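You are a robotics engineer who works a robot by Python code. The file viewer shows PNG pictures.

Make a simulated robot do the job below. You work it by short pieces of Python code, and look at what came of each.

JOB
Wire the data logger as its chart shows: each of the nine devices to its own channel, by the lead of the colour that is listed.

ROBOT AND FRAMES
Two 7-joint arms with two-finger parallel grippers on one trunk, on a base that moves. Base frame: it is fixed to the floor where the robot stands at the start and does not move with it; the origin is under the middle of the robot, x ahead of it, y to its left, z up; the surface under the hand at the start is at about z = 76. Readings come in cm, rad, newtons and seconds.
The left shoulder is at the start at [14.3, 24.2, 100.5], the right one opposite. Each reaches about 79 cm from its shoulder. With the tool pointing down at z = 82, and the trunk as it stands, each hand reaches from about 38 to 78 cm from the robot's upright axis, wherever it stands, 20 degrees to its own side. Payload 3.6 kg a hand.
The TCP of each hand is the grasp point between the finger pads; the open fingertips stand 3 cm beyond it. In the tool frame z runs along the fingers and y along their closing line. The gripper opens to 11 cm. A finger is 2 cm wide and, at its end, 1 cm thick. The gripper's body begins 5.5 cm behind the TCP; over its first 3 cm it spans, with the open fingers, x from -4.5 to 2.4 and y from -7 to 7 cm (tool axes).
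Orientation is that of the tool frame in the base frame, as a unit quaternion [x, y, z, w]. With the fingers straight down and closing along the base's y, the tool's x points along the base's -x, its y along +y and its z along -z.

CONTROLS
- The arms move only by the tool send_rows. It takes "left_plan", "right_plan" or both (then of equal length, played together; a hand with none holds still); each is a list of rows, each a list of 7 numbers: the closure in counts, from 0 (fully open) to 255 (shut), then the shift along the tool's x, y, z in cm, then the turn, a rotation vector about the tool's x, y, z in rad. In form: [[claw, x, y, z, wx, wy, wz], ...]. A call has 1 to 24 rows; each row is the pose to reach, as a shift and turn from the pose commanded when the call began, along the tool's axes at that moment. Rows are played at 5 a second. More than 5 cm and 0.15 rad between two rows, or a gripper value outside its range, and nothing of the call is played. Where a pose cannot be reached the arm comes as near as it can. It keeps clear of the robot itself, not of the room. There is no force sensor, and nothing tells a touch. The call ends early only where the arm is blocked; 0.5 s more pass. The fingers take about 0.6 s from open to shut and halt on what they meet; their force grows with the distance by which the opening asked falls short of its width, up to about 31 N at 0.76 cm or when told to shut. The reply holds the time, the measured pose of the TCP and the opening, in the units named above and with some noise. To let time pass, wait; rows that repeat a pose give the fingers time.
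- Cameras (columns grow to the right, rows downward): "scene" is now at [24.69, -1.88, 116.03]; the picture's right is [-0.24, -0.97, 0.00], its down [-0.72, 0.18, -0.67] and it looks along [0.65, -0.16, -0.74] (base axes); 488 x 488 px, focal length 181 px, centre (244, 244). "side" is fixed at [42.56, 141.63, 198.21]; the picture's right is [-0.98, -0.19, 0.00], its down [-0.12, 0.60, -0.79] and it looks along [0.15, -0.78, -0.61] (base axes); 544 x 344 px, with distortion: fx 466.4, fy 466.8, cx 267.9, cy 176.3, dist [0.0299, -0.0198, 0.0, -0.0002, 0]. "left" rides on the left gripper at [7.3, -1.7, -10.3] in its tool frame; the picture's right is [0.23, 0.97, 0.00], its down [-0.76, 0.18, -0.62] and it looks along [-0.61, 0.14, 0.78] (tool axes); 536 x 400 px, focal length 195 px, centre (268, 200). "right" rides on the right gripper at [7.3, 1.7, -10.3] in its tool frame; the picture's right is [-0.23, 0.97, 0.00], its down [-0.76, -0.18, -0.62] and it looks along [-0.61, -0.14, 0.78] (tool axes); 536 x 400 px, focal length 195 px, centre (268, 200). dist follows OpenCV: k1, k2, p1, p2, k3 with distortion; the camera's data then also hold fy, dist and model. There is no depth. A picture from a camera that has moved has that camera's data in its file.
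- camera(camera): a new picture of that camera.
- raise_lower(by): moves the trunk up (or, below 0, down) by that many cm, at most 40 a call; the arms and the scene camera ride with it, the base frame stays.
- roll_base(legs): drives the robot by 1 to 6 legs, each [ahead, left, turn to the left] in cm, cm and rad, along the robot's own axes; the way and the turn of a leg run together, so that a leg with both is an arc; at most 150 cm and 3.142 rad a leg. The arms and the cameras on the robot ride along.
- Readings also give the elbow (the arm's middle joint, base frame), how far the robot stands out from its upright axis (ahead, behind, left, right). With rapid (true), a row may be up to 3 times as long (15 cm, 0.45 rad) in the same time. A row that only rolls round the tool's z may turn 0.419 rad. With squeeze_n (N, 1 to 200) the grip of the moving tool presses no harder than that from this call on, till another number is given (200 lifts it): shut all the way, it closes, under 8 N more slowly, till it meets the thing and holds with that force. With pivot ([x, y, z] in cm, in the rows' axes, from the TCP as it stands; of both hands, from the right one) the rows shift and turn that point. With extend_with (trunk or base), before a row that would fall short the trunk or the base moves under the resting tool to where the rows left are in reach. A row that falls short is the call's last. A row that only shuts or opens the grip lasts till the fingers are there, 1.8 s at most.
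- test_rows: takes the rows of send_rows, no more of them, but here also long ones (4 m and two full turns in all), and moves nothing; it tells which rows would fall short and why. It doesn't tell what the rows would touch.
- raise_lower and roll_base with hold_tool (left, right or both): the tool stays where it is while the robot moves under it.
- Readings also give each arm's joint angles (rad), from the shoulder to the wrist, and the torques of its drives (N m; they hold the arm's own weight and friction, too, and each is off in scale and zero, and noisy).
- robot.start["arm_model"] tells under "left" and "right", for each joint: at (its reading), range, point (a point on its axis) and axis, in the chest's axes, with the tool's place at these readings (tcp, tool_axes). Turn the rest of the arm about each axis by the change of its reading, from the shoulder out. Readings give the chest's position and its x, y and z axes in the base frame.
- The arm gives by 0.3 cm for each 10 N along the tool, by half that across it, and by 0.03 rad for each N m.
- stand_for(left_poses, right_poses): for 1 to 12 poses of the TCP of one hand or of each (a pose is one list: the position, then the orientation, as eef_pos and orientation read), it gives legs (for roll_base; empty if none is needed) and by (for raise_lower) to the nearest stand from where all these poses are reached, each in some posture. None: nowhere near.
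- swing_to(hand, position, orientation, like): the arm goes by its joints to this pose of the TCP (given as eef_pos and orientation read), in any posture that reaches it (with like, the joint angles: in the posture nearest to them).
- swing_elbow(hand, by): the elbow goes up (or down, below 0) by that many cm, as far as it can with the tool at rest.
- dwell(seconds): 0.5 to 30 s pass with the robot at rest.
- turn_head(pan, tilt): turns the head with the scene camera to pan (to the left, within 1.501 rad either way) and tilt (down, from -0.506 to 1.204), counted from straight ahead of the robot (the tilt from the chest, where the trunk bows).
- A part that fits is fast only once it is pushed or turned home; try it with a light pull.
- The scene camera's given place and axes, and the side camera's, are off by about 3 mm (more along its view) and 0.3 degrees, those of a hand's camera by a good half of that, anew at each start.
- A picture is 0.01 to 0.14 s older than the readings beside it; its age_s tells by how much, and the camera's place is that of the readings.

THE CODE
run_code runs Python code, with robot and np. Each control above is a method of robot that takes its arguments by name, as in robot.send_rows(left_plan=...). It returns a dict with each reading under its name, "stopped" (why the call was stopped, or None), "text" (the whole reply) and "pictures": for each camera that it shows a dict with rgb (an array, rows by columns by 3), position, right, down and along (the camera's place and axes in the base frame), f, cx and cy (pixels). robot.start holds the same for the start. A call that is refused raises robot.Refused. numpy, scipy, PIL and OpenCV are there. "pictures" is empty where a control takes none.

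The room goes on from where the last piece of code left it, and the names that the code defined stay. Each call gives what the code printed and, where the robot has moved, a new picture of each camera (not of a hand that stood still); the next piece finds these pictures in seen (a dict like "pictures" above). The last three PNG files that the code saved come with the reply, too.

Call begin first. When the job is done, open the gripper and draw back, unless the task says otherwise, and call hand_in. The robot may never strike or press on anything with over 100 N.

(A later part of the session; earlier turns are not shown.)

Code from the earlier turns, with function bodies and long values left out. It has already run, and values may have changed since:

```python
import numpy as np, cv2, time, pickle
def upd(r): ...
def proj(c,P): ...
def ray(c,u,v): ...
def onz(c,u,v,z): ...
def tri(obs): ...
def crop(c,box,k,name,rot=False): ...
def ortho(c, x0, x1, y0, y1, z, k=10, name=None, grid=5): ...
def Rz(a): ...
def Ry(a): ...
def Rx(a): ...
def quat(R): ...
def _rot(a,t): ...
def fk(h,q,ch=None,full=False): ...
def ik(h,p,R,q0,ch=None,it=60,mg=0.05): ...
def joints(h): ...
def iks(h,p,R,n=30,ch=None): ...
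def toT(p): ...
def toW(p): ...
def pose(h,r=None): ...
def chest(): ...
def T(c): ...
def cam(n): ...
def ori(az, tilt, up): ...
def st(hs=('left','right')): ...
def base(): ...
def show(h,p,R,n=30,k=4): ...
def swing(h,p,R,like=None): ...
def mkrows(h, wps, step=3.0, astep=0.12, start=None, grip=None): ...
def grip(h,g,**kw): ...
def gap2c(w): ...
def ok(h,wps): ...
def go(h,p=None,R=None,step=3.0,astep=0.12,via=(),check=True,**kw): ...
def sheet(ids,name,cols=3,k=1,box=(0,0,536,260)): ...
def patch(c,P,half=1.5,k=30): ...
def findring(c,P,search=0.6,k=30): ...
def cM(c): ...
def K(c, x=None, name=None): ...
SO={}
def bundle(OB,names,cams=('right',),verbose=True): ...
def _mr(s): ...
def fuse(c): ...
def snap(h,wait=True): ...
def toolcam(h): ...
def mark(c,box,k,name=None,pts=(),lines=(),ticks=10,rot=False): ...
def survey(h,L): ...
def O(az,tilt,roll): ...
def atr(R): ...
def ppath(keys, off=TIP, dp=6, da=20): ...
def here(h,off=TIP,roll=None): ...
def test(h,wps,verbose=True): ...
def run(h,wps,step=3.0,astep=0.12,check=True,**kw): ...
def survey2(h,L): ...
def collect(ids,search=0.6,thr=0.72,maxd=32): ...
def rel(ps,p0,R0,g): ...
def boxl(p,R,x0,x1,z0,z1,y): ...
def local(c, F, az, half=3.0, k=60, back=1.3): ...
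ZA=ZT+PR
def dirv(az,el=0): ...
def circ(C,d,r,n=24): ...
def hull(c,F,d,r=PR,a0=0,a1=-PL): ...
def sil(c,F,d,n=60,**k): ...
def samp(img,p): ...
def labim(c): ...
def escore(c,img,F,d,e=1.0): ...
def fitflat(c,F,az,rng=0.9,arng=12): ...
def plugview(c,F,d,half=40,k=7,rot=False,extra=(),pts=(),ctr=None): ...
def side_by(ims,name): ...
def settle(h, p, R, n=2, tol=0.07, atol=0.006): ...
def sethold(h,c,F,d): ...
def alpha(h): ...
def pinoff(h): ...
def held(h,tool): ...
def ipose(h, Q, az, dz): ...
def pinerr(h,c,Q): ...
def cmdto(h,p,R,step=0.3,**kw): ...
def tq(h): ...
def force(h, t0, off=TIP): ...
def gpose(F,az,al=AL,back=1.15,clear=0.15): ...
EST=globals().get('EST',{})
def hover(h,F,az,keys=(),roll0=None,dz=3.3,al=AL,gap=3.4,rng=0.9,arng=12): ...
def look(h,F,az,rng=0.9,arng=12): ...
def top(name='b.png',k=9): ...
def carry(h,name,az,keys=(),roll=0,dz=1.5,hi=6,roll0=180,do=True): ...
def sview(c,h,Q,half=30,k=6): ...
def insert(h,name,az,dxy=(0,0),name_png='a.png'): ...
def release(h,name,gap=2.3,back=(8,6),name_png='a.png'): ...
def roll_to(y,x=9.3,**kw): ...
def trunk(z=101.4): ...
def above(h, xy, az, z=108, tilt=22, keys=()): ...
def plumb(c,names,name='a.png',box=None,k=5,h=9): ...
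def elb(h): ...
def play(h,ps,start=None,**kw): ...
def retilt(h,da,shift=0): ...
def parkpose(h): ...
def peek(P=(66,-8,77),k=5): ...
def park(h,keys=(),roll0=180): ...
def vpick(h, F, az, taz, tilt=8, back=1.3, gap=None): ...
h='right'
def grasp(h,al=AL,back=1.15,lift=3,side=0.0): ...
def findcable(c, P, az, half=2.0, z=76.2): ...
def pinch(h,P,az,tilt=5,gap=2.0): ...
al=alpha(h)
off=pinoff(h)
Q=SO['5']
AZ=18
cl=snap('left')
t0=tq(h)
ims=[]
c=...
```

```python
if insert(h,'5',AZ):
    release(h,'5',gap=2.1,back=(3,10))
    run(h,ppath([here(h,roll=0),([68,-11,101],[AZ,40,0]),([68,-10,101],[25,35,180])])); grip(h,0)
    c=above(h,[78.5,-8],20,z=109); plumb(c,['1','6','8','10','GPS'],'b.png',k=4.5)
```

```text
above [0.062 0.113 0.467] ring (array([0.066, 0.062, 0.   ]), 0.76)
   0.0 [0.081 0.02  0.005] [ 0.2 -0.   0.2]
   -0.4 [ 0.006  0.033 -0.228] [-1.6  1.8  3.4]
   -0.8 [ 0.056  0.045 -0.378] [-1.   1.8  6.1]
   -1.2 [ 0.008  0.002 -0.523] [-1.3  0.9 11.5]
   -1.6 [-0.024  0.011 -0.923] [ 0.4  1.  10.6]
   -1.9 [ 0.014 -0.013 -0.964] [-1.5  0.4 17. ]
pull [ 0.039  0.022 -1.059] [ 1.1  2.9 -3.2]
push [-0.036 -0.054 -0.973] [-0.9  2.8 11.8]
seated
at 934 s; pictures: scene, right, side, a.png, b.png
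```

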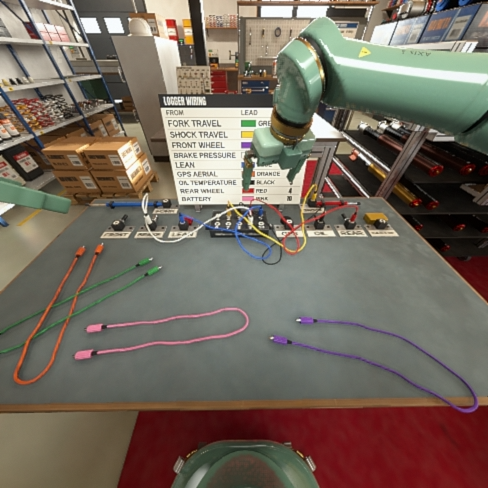

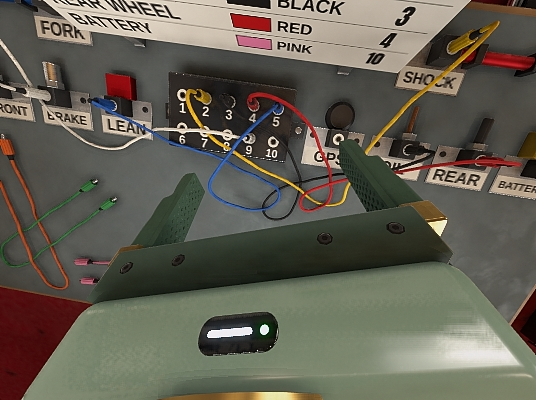

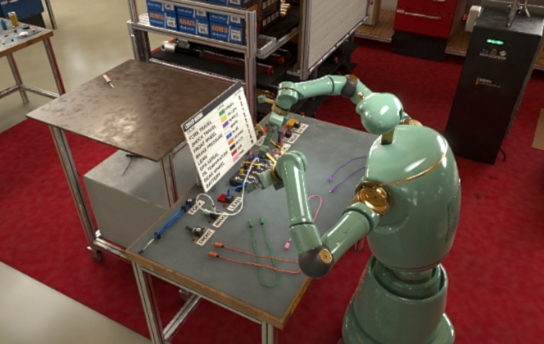

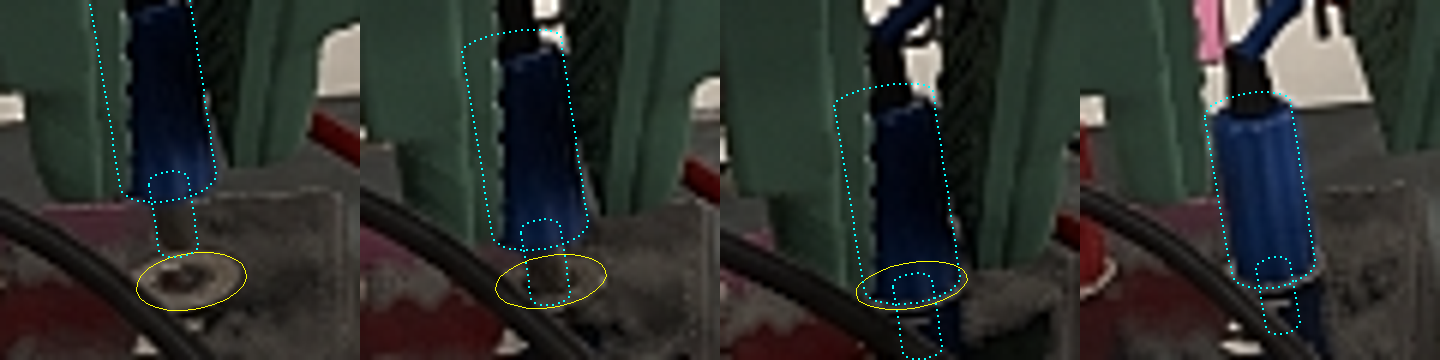

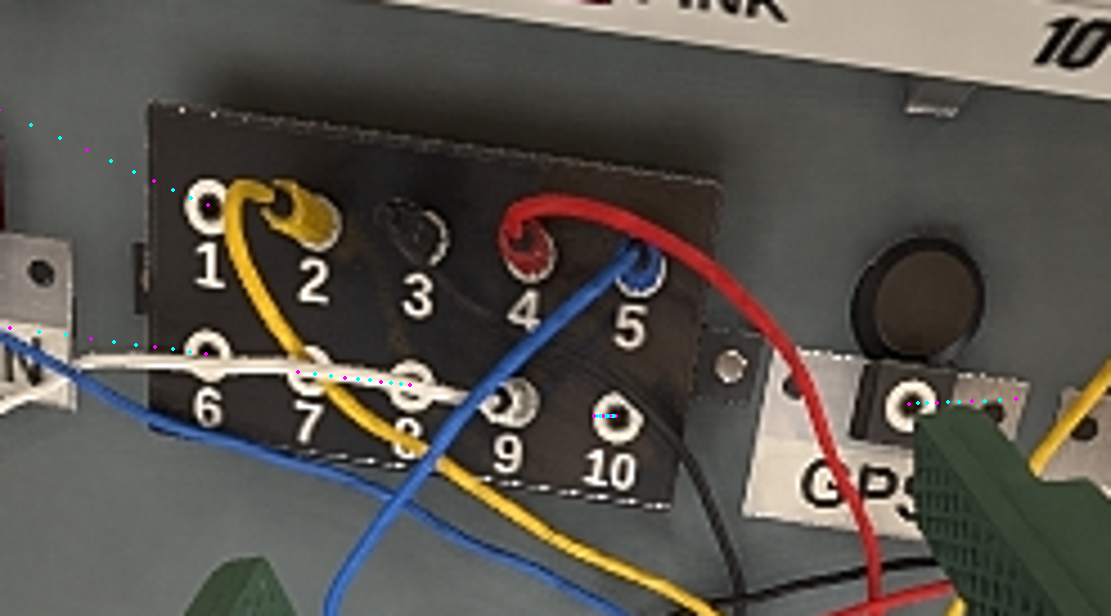

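```python
park('right',[([64,-14,101],[25,35,180])]); roll_to(-11); trunk()
h='left'
c=hover(h,[72.4,40.95],7,keys=[([66,38,94],[7,48,180])],roll0=180,gap=3.0)
```

```text
base (array([  9.242, -10.981]), np.float64(-0.9314380744116129))
chest [ 21.92  -11.213 100.94 ]
plug [72.412 40.977 76.65 ] az 6.8 score 4.90
left p [68.92 40.67 82.53] z [ 0.755  0.092 -0.65 ] x [0.645 0.079 0.76 ] gap 3.06 elb [ 26.  44. 100.] q [ 1.8   1.61 -1.61  1.87 -2.34  0.75  0.51]
at 944 s; pictures: scene, right, left, side, a.png
```

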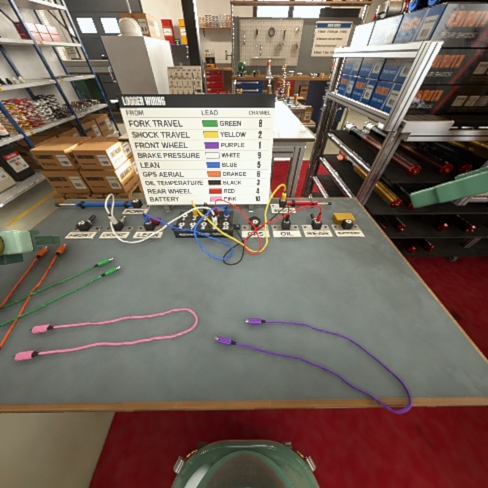

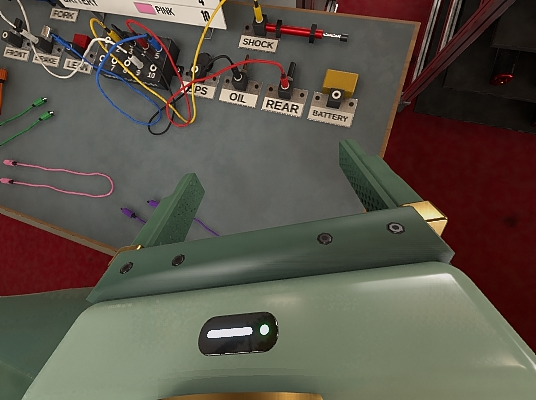

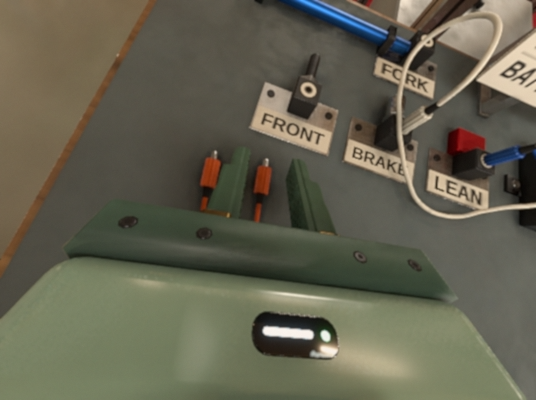

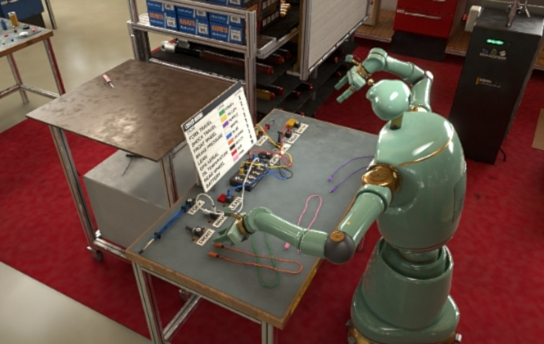

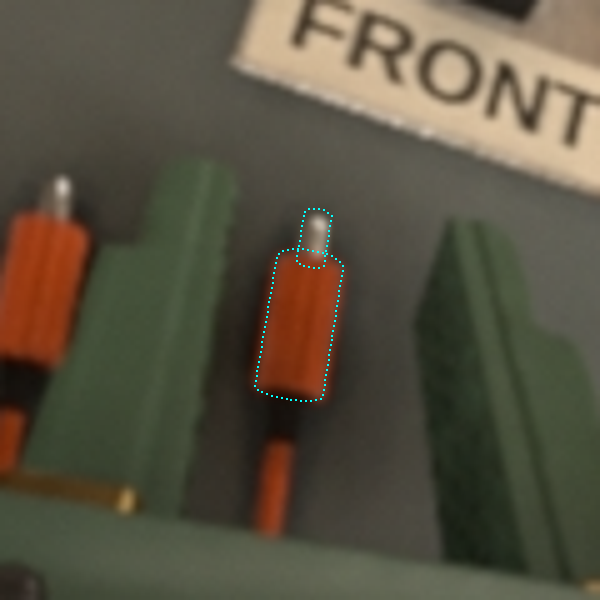

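```python
est=EST[h]; grip(h,0)
run(h,ppath([here(h,roll=180),([66,40,88],[5,40,180]),([50,39,86],[-10,15,180])])); c=snap(h); st([h])
ortho(c,40,64,30,52,76.3,k=36,name='b.png',grid=2)
```

```text
left p [49.44 39.05 88.98] z [ 0.252 -0.04  -0.967] x [ 0.952 -0.167  0.256] gap 11.02 elb [ 16.  43. 102.] q [ 1.82  1.93 -1.25  2.12 -2.    1.78 -0.51]
at 948 s; pictures: scene, left, side, b.png
```

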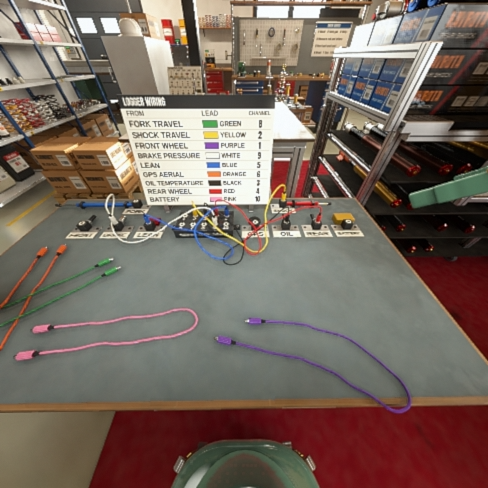

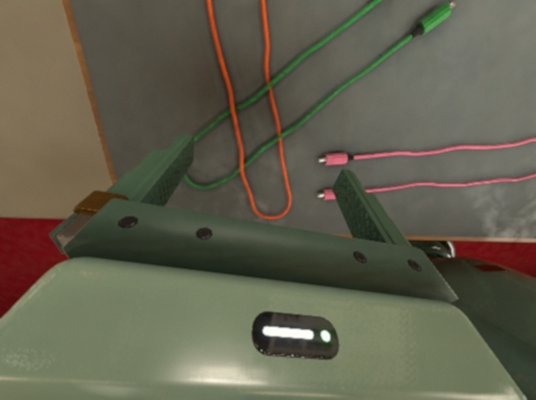

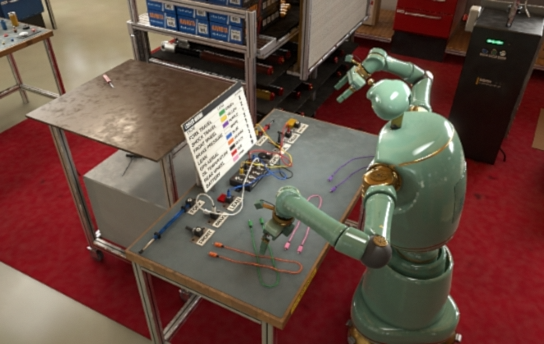

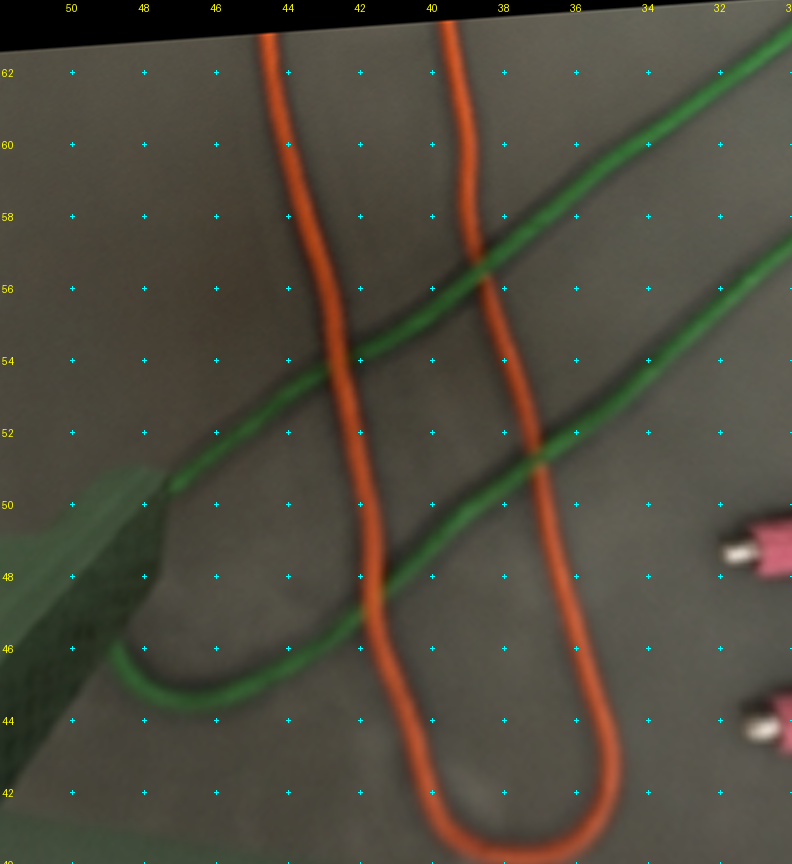

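```python
run(h,ppath([here(h,roll=180),([60,36,94],[-30,35,180])]))
roll_to(4)
c=hover(h,[67,24.8],-55,roll0=180,gap=3.0)
```

```text
base (array([9.019, 3.658]), np.float64(-0.8741422948985331))
plug [66.917 24.982 76.65 ] az -54.2 score 3.72
left p [65.06 27.64 82.44] z [ 0.444 -0.629 -0.638] x [ 0.362 -0.525  0.77 ] gap 2.98 elb [34. 58. 97.] q [ 1.68  1.35 -1.47  2.1  -1.63  0.72 -0.52]
at 956 s; pictures: scene, right, left, side, a.png
```

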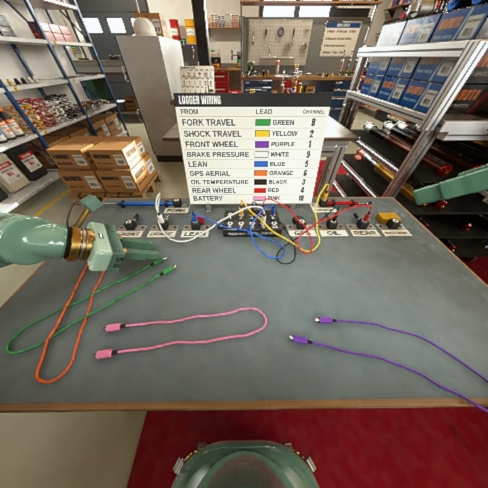

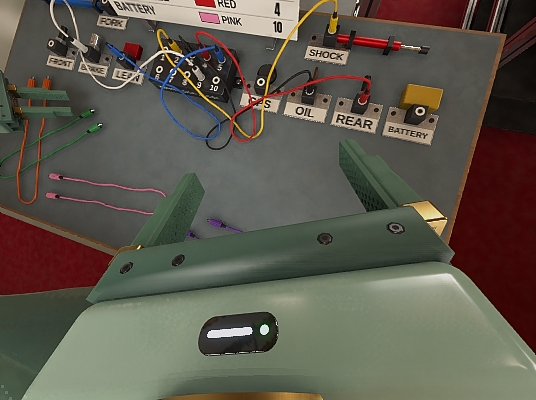

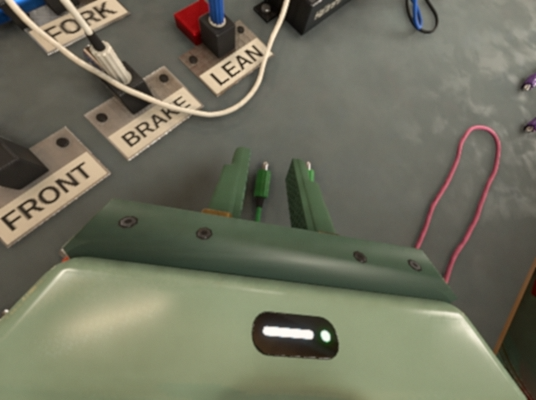

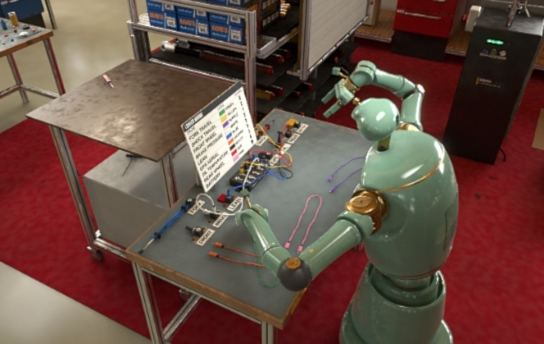

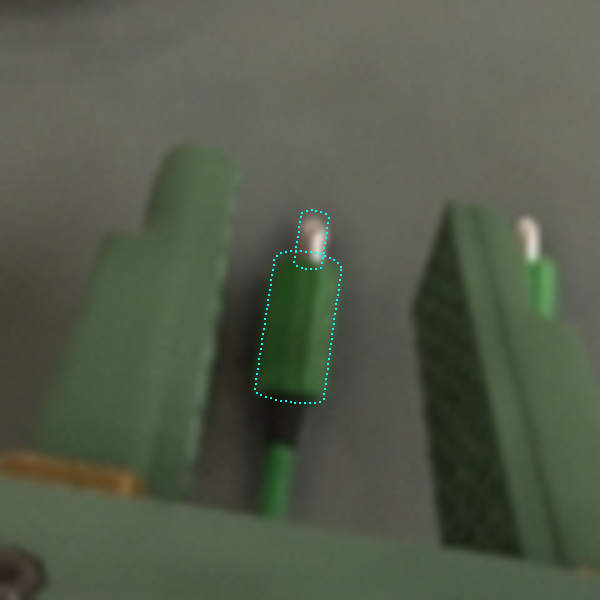

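```python
grasp(h); al=alpha(h)
keys=[([67,10,85],[-60,48,180]),([69,18,100],[-45,45,180]),([78,24,103],[-33,al,0]),([90,28,100],[-33,al,0])]
if carry(h,'FORK',-33,keys=keys,roll=0,dz=-2,hi=12,do=False):
    c=carry(h,'FORK',-33,keys=keys,roll=0,dz=6,hi=12)
```

```text
refit [0.084 0.105 0.   ] 0.8 3.72
f [-0.1  0.1  0.3]
down [-0.075 -0.011  0.101] f [ 1.3 -1.3 -1.1]
last fit [-0.038 -0.077  0.   ]
gap 1.18
hold [0.499 0.    4.153] alpha 40.0
left p [91.04 28.28 89.13] z [ 0.537 -0.347 -0.769] x [-0.641  0.424 -0.64 ] gap 1.18 elb [53. 40. 98.] q [ 1.84  0.51 -1.14  0.84 -2.06  1.33  2.45]
pin [ 0.107 -0.03   5.929]
at 984 s; pictures: scene, left, side, a.png
```

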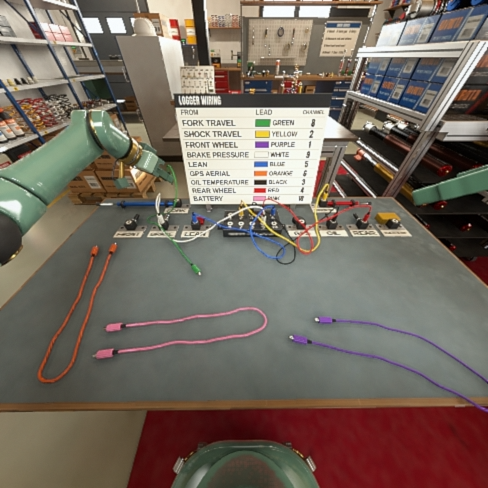

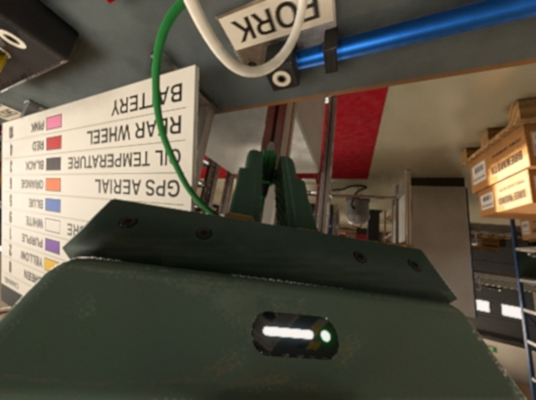

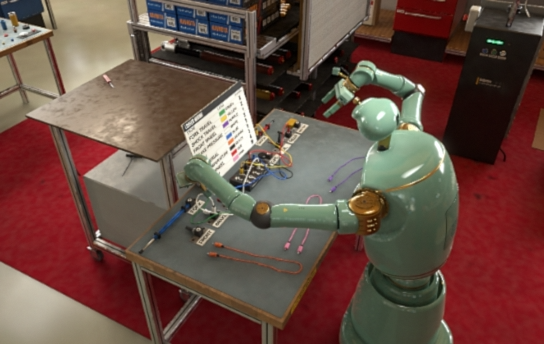

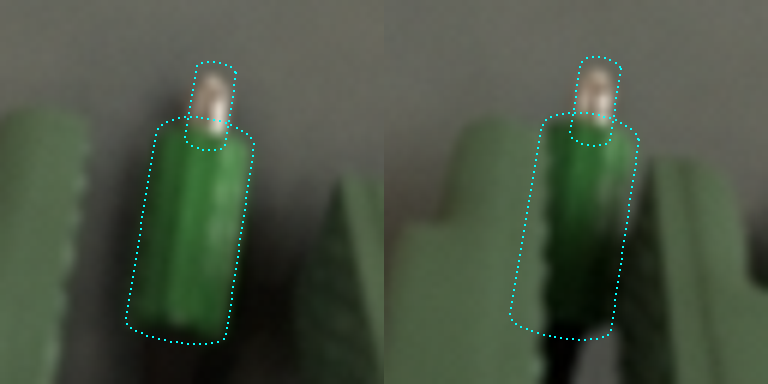

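```python
Q=SO['FORK']; AZ=-33; t0=tq(h); ims=[]
for dz in(3.5,1.3):
    go(h,*ipose(h,Q,AZ,dz),step=0.6); c=snap(h); f=force(h,t0); print(f.round(1),pinerr(h,c,Q)); ims.append(mark(c,(100,0,440,240),2,ticks=0,rot=True))
    if np.linalg.norm(f)>6: break
ims.append(sview(c,h,Q,35,6)); side_by(ims,'b.png')
```

```text
[ 0.3 -0.5  0.1] [ 0.098 -0.1    3.709]
[ 0.1 -0.1  0.3] [-0.011  0.147  1.304]
at 988 s; pictures: scene, left, side, b.png
```

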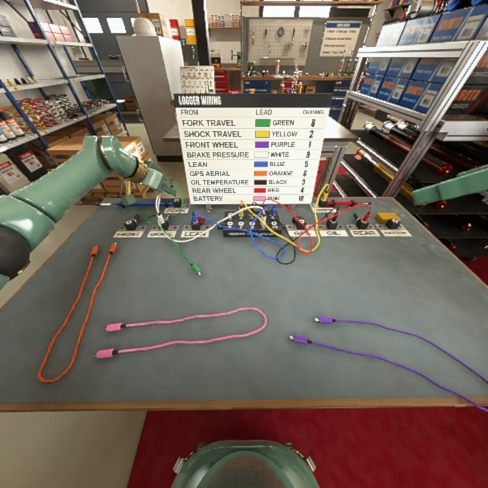

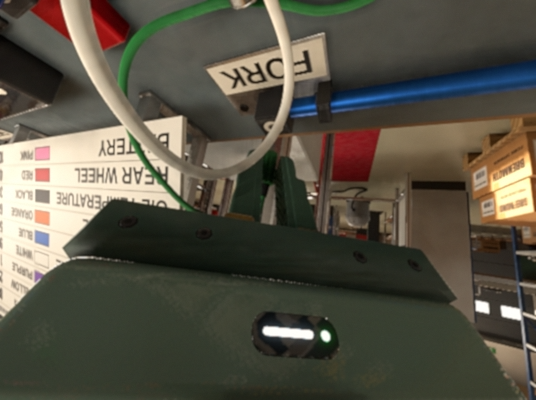

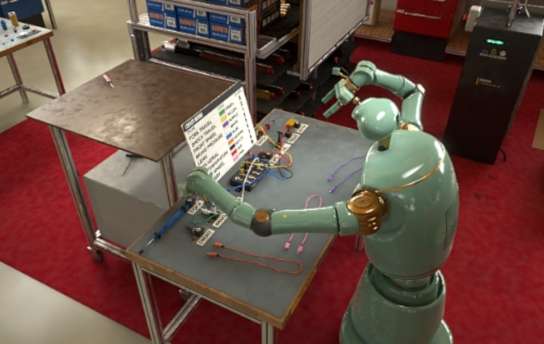

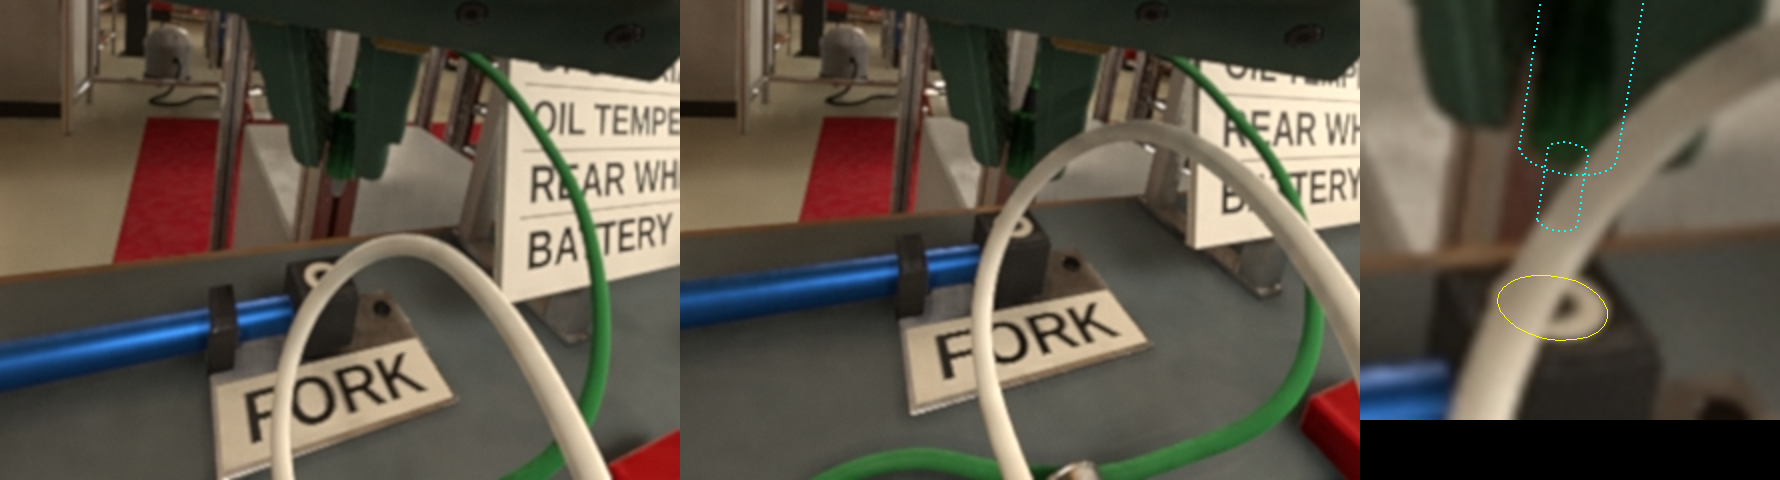

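```python
if insert(h,'FORK',AZ):
    release(h,'FORK',gap=2.5,back=(0.1,11))
    run(h,ppath([here(h,roll=0),([78,36,102],[AZ,40,0]),([70,32,102],[-35,40,180])])); grip(h,0)
    c=above(h,[76,22],-20,z=111); mark(c,(80,0,460,230),3,'b.png',ticks=0)
```

```text
above [ 0.033 -0.043  0.509] ring (array([-0.026, -0.004,  0.   ]), 0.55)
   0.0 [ 0.005 -0.008  0.166] [ 0.2 -0.2 -0.2]
   -0.4 [-0.059  0.09  -0.208] [-0.4 -0.   2.1]
   -0.8 [-0.048 -0.011 -0.356] [0.4 0.5 4.3]
   -1.2 [-0.06  -0.06  -0.481] [0.2 0.7 7.4]
   -1.6 [-0.01   0.028 -1.04 ] [1.  0.7 7.8]
   -1.9 [-0.021  0.008 -1.085] [ 3.1  0.5 11.7]
   -2.15 [ 0.037 -0.027 -1.041] [ 3.6  0.8 14.3]
pull [ 0.01   0.012 -0.973] [-2.8  0.4 -7.4]
push [ 0.014 -0.042 -1.056] [4.1 0.5 6.8]
seated
at 1024 s; pictures: scene, left, side, a.png, b.png
```

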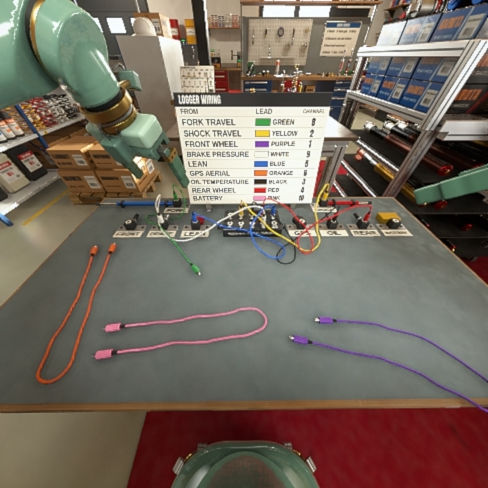

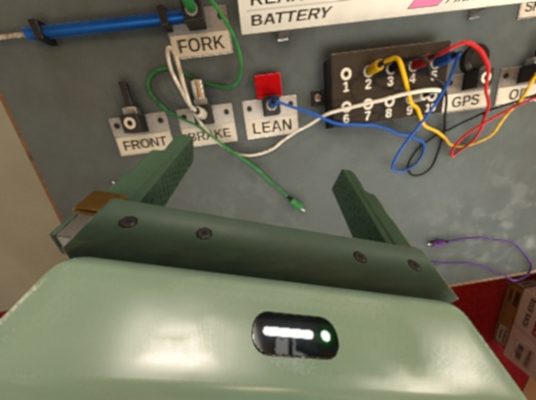

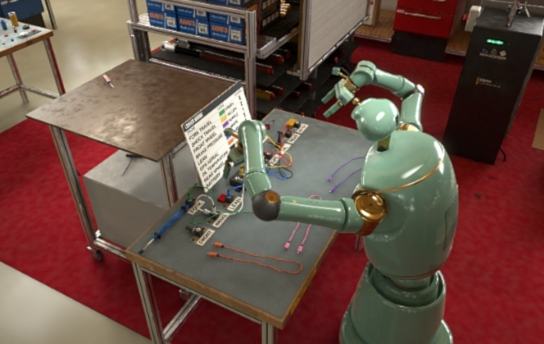

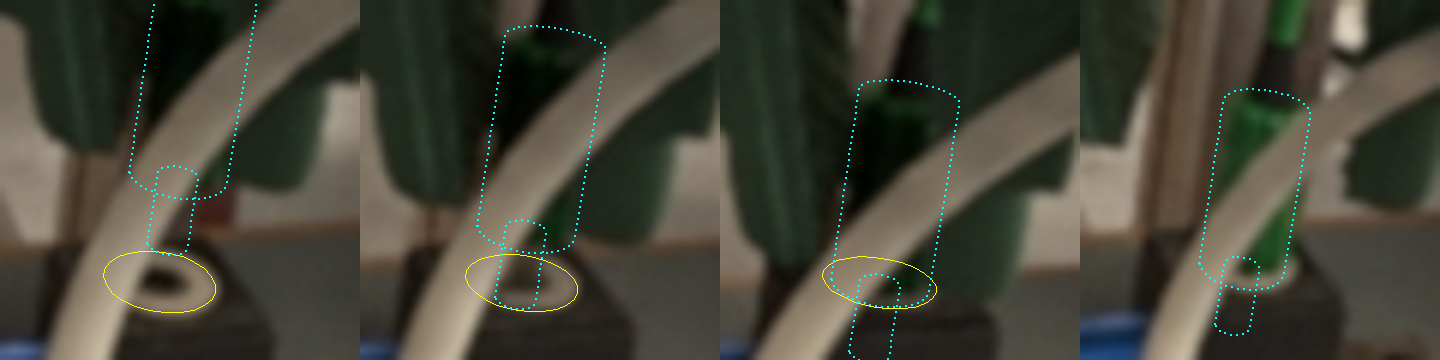

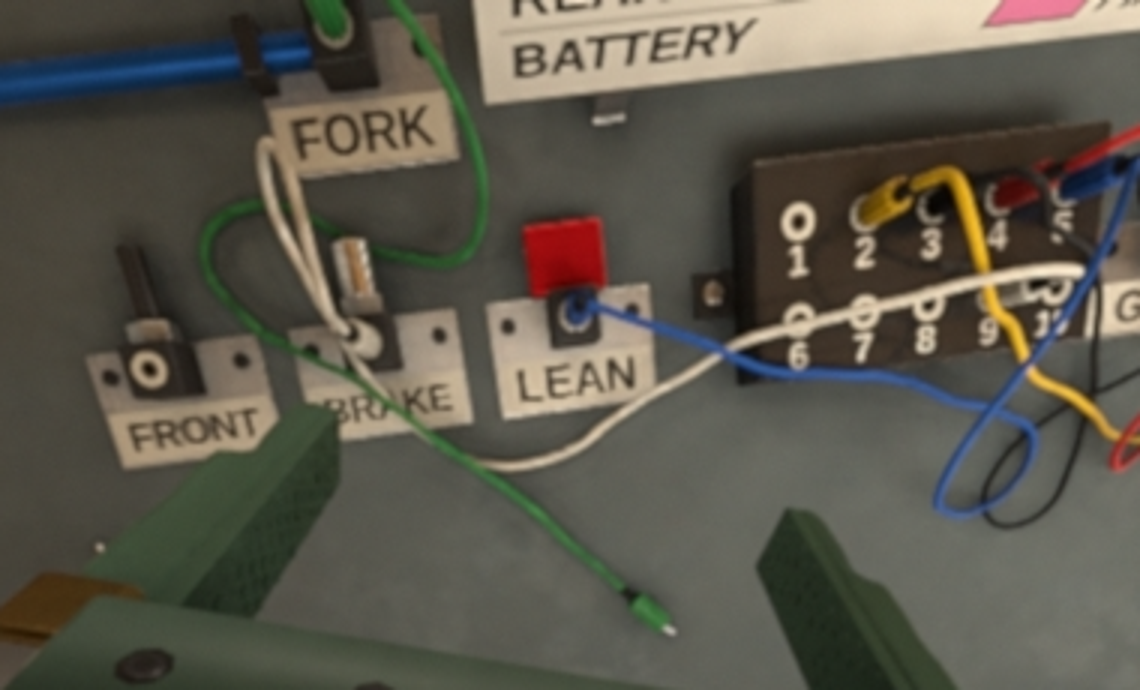

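```python
F=onz(c,80+665/3,625/3,ZA); B=onz(c,80+632/3,597/3,ZA); az=np.degrees(np.arctan2(*(F-B)[1::-1])); print(F,az)
run(h,ppath([here(h,roll=180),([66,20,100],[-50,35,180])]))
roll_to(0)
c=hover(h,F,az,keys=[([64,14,96],[az,42,180])],roll0=180,gap=3.0)
```

```text
[62.151 14.724 76.65 ] -139.1741168511251
base (array([9.422, 0.297]), np.float64(-0.9887338539246961))
plug [62.201 14.752 76.65 ] az -140.7 score 4.06
left p [64.67 17.15 82.5 ] z [-0.582 -0.495 -0.645] x [-0.487 -0.423  0.764] gap 3.01 elb [51. 41. 97.] q [ 1.82  0.68 -1.54  1.3  -1.52  2.1  -2.49]
at 1033 s; pictures: scene, right, left, side, a.png
```

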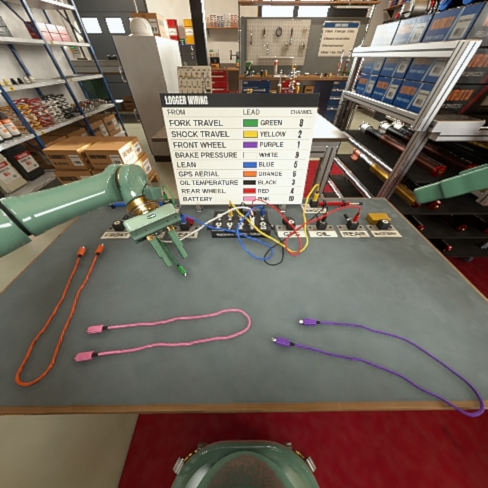

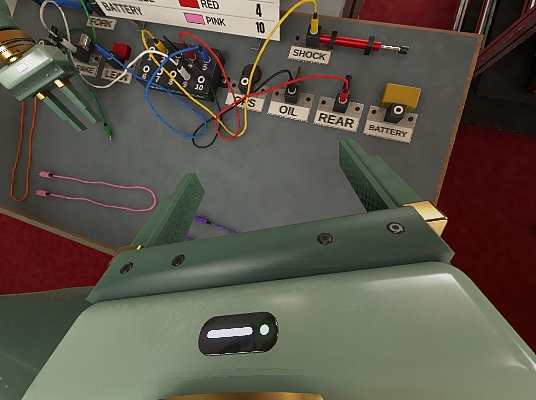

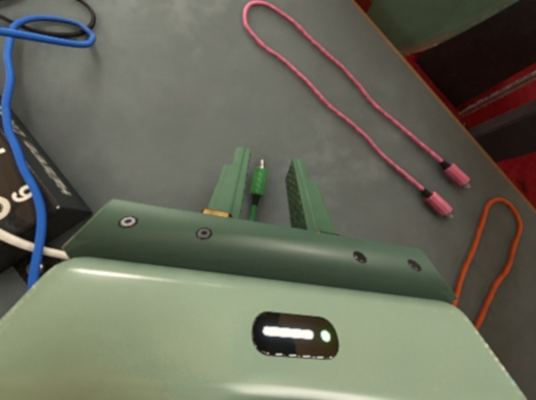

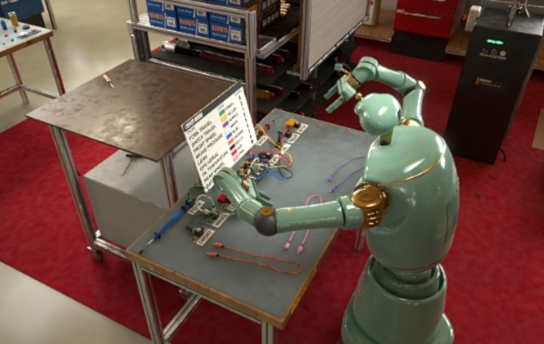

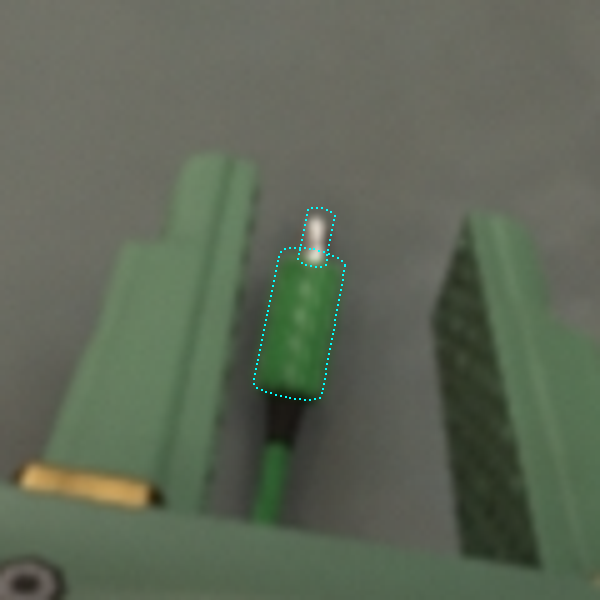

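```python
grasp(h); al=alpha(h); off=pinoff(h)
run(h,ppath([here(h,off,180),([64,20,90],[-120,48,180]),([72,34,102],[-60,55,180]),([84,38,111],[-35,68,180])],off),step=2); st([h])
c=T(cam('scene')); mark(c,(90,60,260,250),5,'b.png',ticks=0)
```

```text
refit [-0.039 -0.001  0.   ] 1.2 3.91
f [0.  0.4 0.1]
down [-0.012 -0.005  0.089] f [-0.4 -0.6 -0.7]
last fit [-0.144 -0.109  0.   ]
gap 1.19
hold [0.583 0.    4.221] alpha 39.8
left p [ 79.84  40.91 111.87] z [ 0.759 -0.533 -0.373] x [ 0.303 -0.218  0.928] gap 1.19 elb [ 40.  51. 104.] q [ 2.17  1.12 -1.24  1.22 -1.46  1.23 -0.84]
at 1050 s; pictures: scene, left, side, a.png, b.png
```

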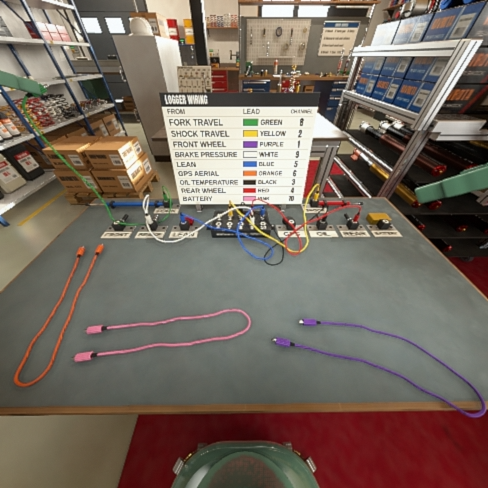

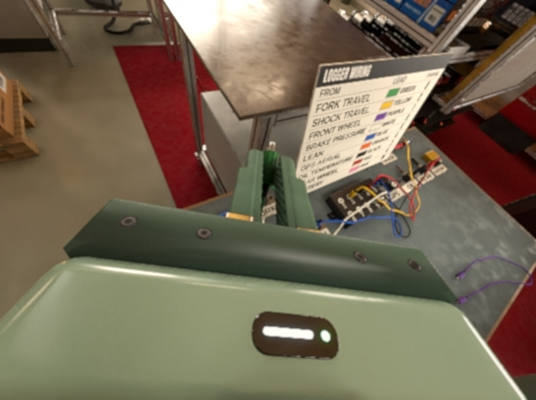

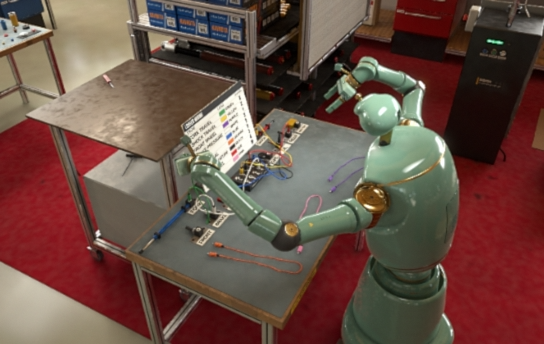

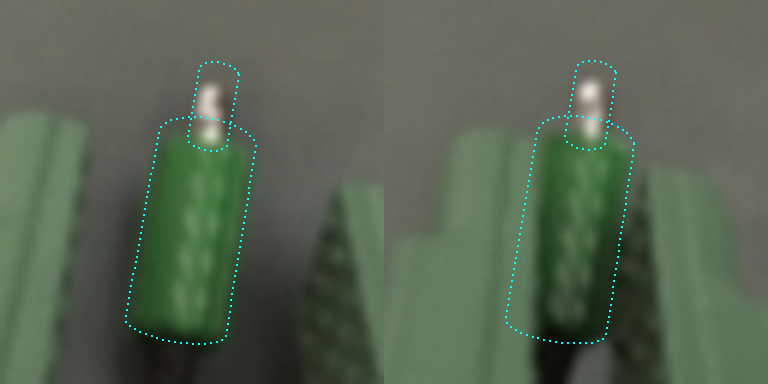

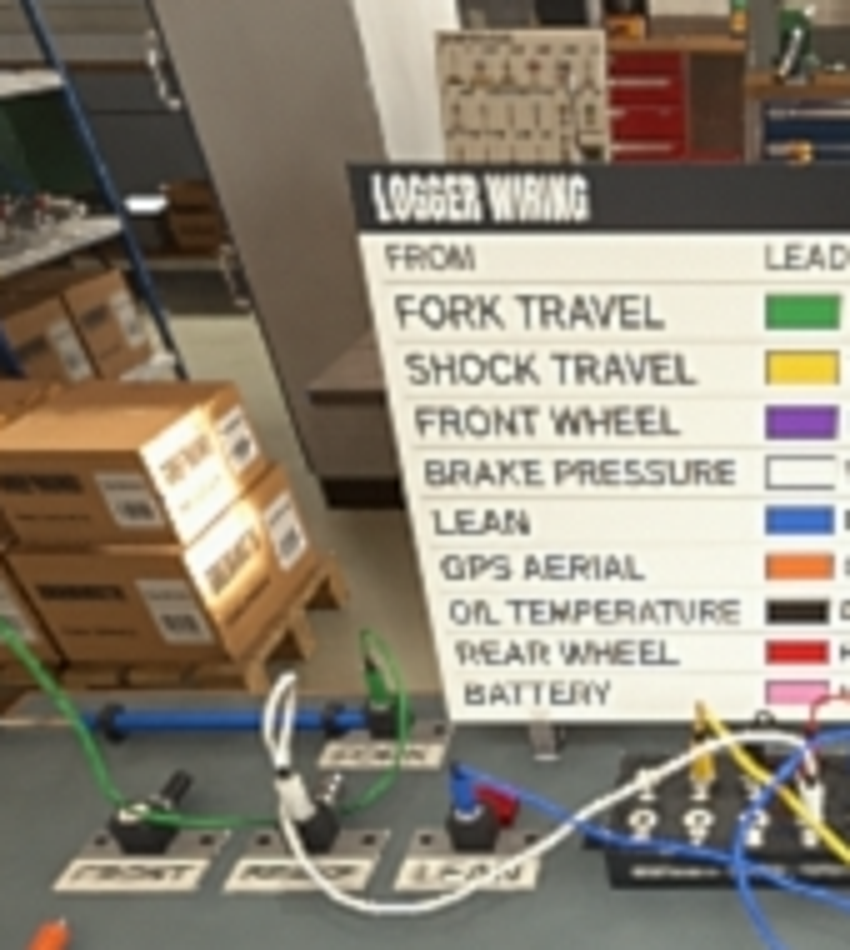

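```python
retilt(h,0,-0.2); off=pinoff(h)
run(h,ppath([here(h,off,180),([90,36,122],[-25,82,180]),([90,33,131],[-25,92,180])],off),step=1.5); st([h])
c=T(cam('scene')); side_by([mark(c,(60,60,230,250),4,ticks=0),mark(T(cam('side')),(160,110,260,240),5.8,ticks=0)],'b.png')
```

```text
left p [ 85.77  35.14 129.77] z [ 0.905 -0.423  0.036] x [-0.031  0.019  0.999] gap 1.19 elb [ 47.  44. 110.] q [ 2.32  0.78 -1.12  0.95 -1.61  0.87 -0.52]
at 1054 s; pictures: scene, left, side, b.png
```

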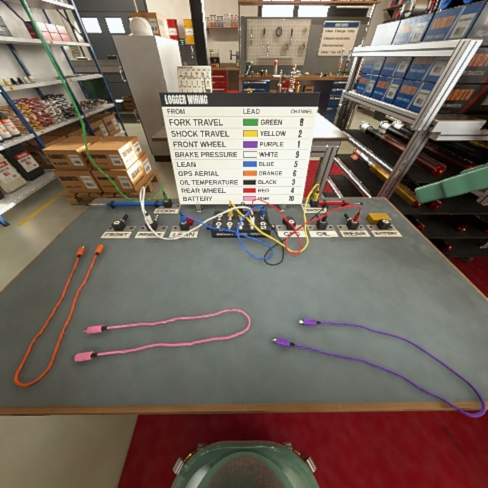

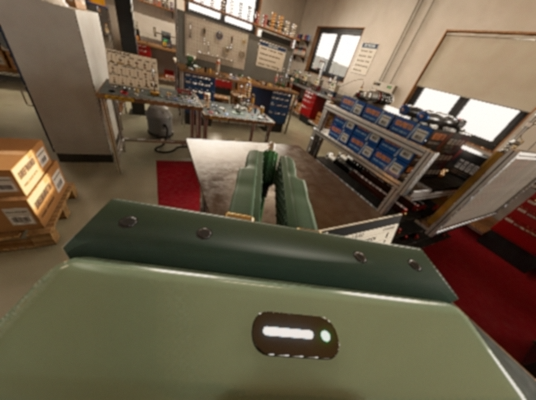

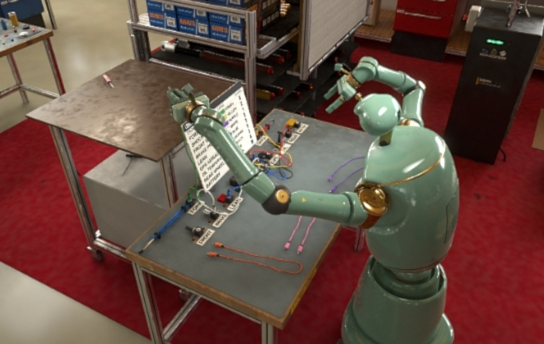

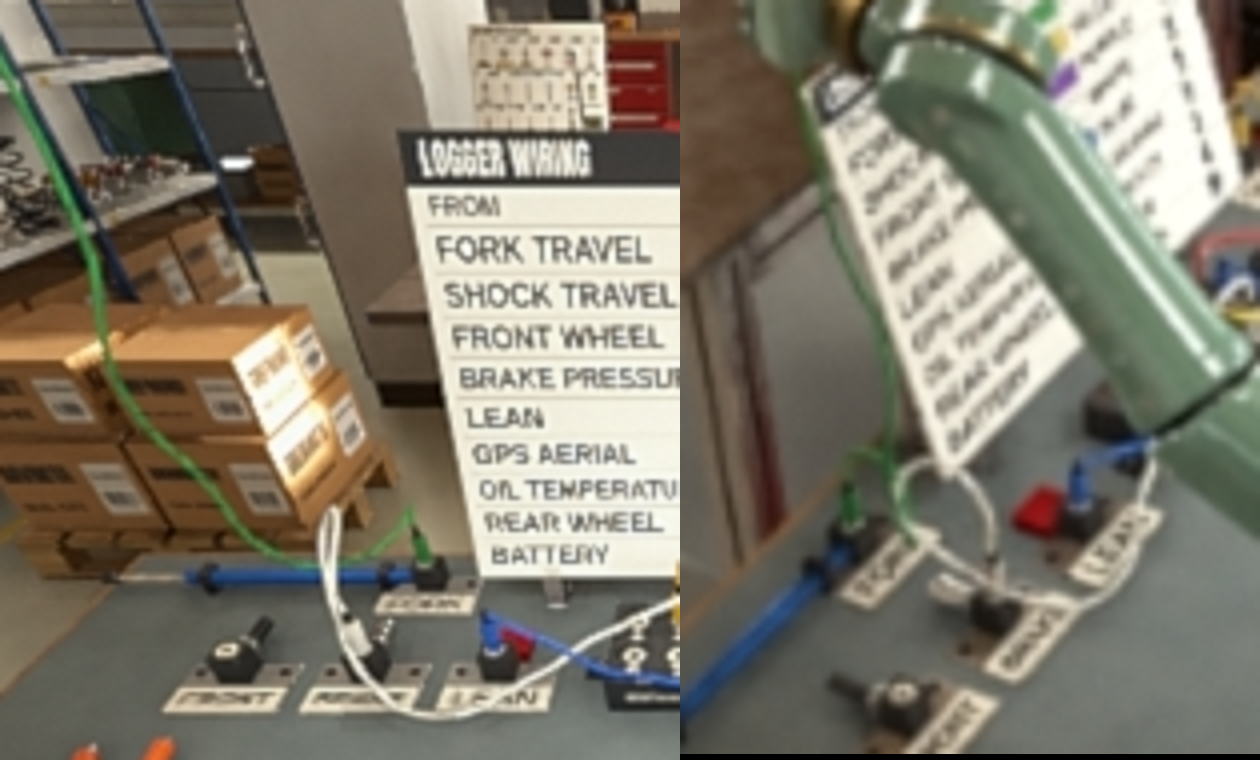

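```python
run(h,ppath([here(h,off,180),([89,20,134],[-35,92,180]),([82,6,128],[-45,85,180])],off),step=1.5); st([h])
a=mark(T(cam('scene')),(110,60,300,260),3.5,ticks=0)
run(h,ppath([here(h,off,180),([72,8,112],[-35,55,180]),([69,6,102],[-20,al,270]),([70,4,96],[-12,al,360])],off),step=1.5,astep=0.1); st([h])
b=mark(T(cam('scene')),(110,60,300,260),3.5,ticks=0); side_by([a,b],'b.png')
```

```text
left p [ 78.5    9.56 127.21] z [ 0.705 -0.704 -0.091] x [ 0.064 -0.064  0.996] gap 1.19 elb [ 49.  40. 111.] q [ 2.34  0.62 -1.2   1.39 -1.76  0.86 -0.04]
left p [ 67.69   4.38 100.4 ] z [ 0.626 -0.136 -0.768] x [-0.751  0.161 -0.64 ] gap 1.19 elb [ 47.  34. 120.] q [ 2.71  0.42 -1.95  1.94 -1.97  1.29 -2.14]
at 1071 s; pictures: scene, left, side, b.png
```

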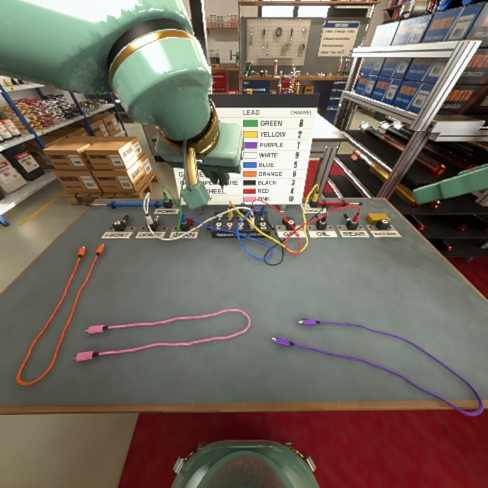

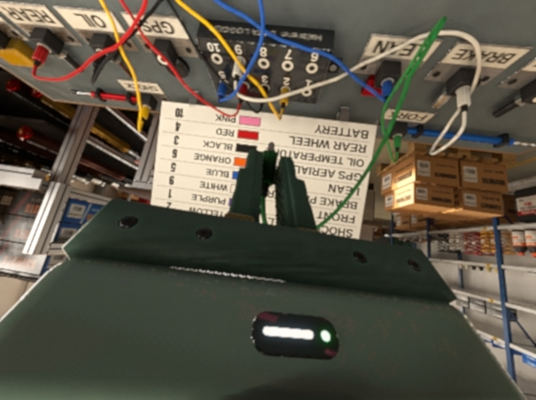

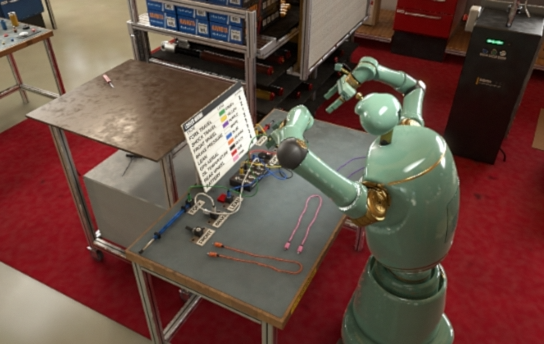

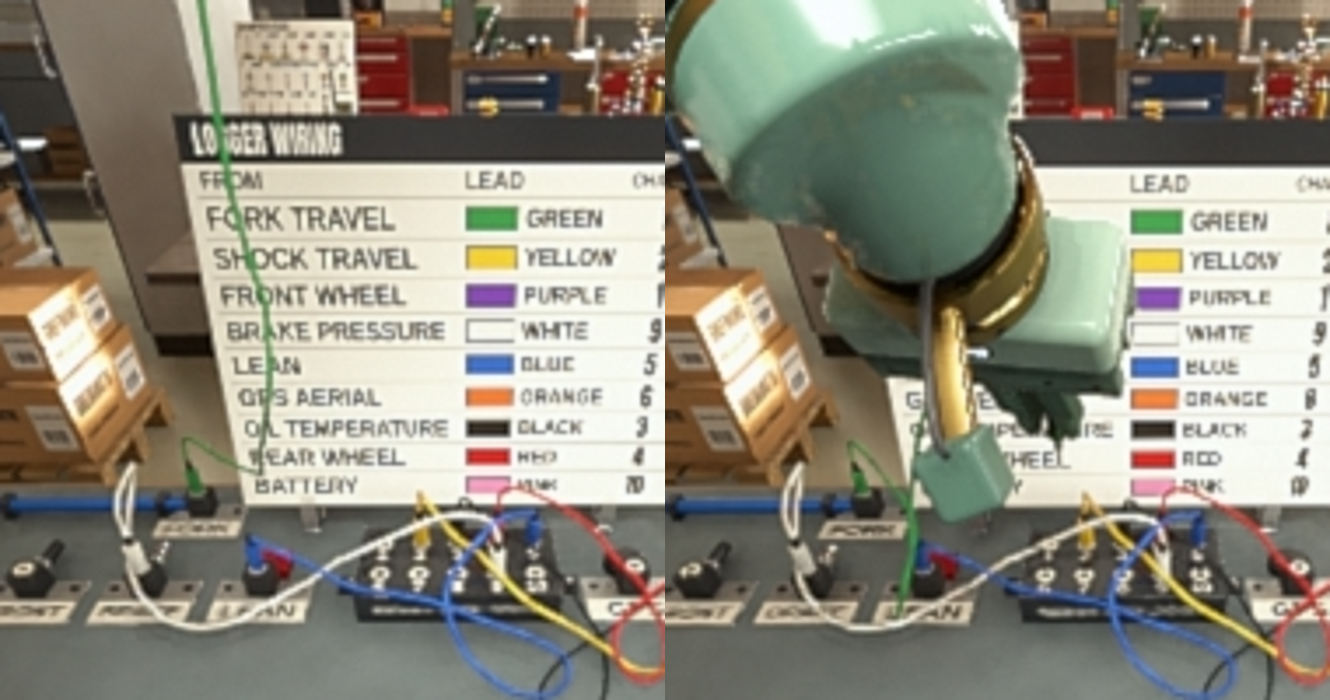

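```python
Q=SO['8']; AZ=-10
run(h,ppath([here(h,off,360),(Q+[1.9,0.2,13],[AZ,al,360]),(Q+[1.9,0.2,9],[AZ,al,360])],off),step=1.5); c=snap(h); ims=[sview(c,h,Q+[0,0,2],80,3.2)]; t0=tq(h)
for dx,dy,dz in((1.9,0.2,5.5),(1.6,0.2,3.8)):
    go(h,*ipose(h,Q+[dx,dy,0],AZ,dz),step=0.6); c=snap(h); f=force(h,t0); print(f.round(1),pinerr(h,c,Q)); ims.append(sview(c,h,Q,80,3.2))
    if np.linalg.norm(f)>6: break
side_by(ims,'b.png')
```

```text
[ 0.6 -0.7 -0.7] [2.014 0.273 5.483]
[0.1 0.4 0.7] [1.608 0.344 3.856]
at 1079 s; pictures: scene, left, side, b.png
```

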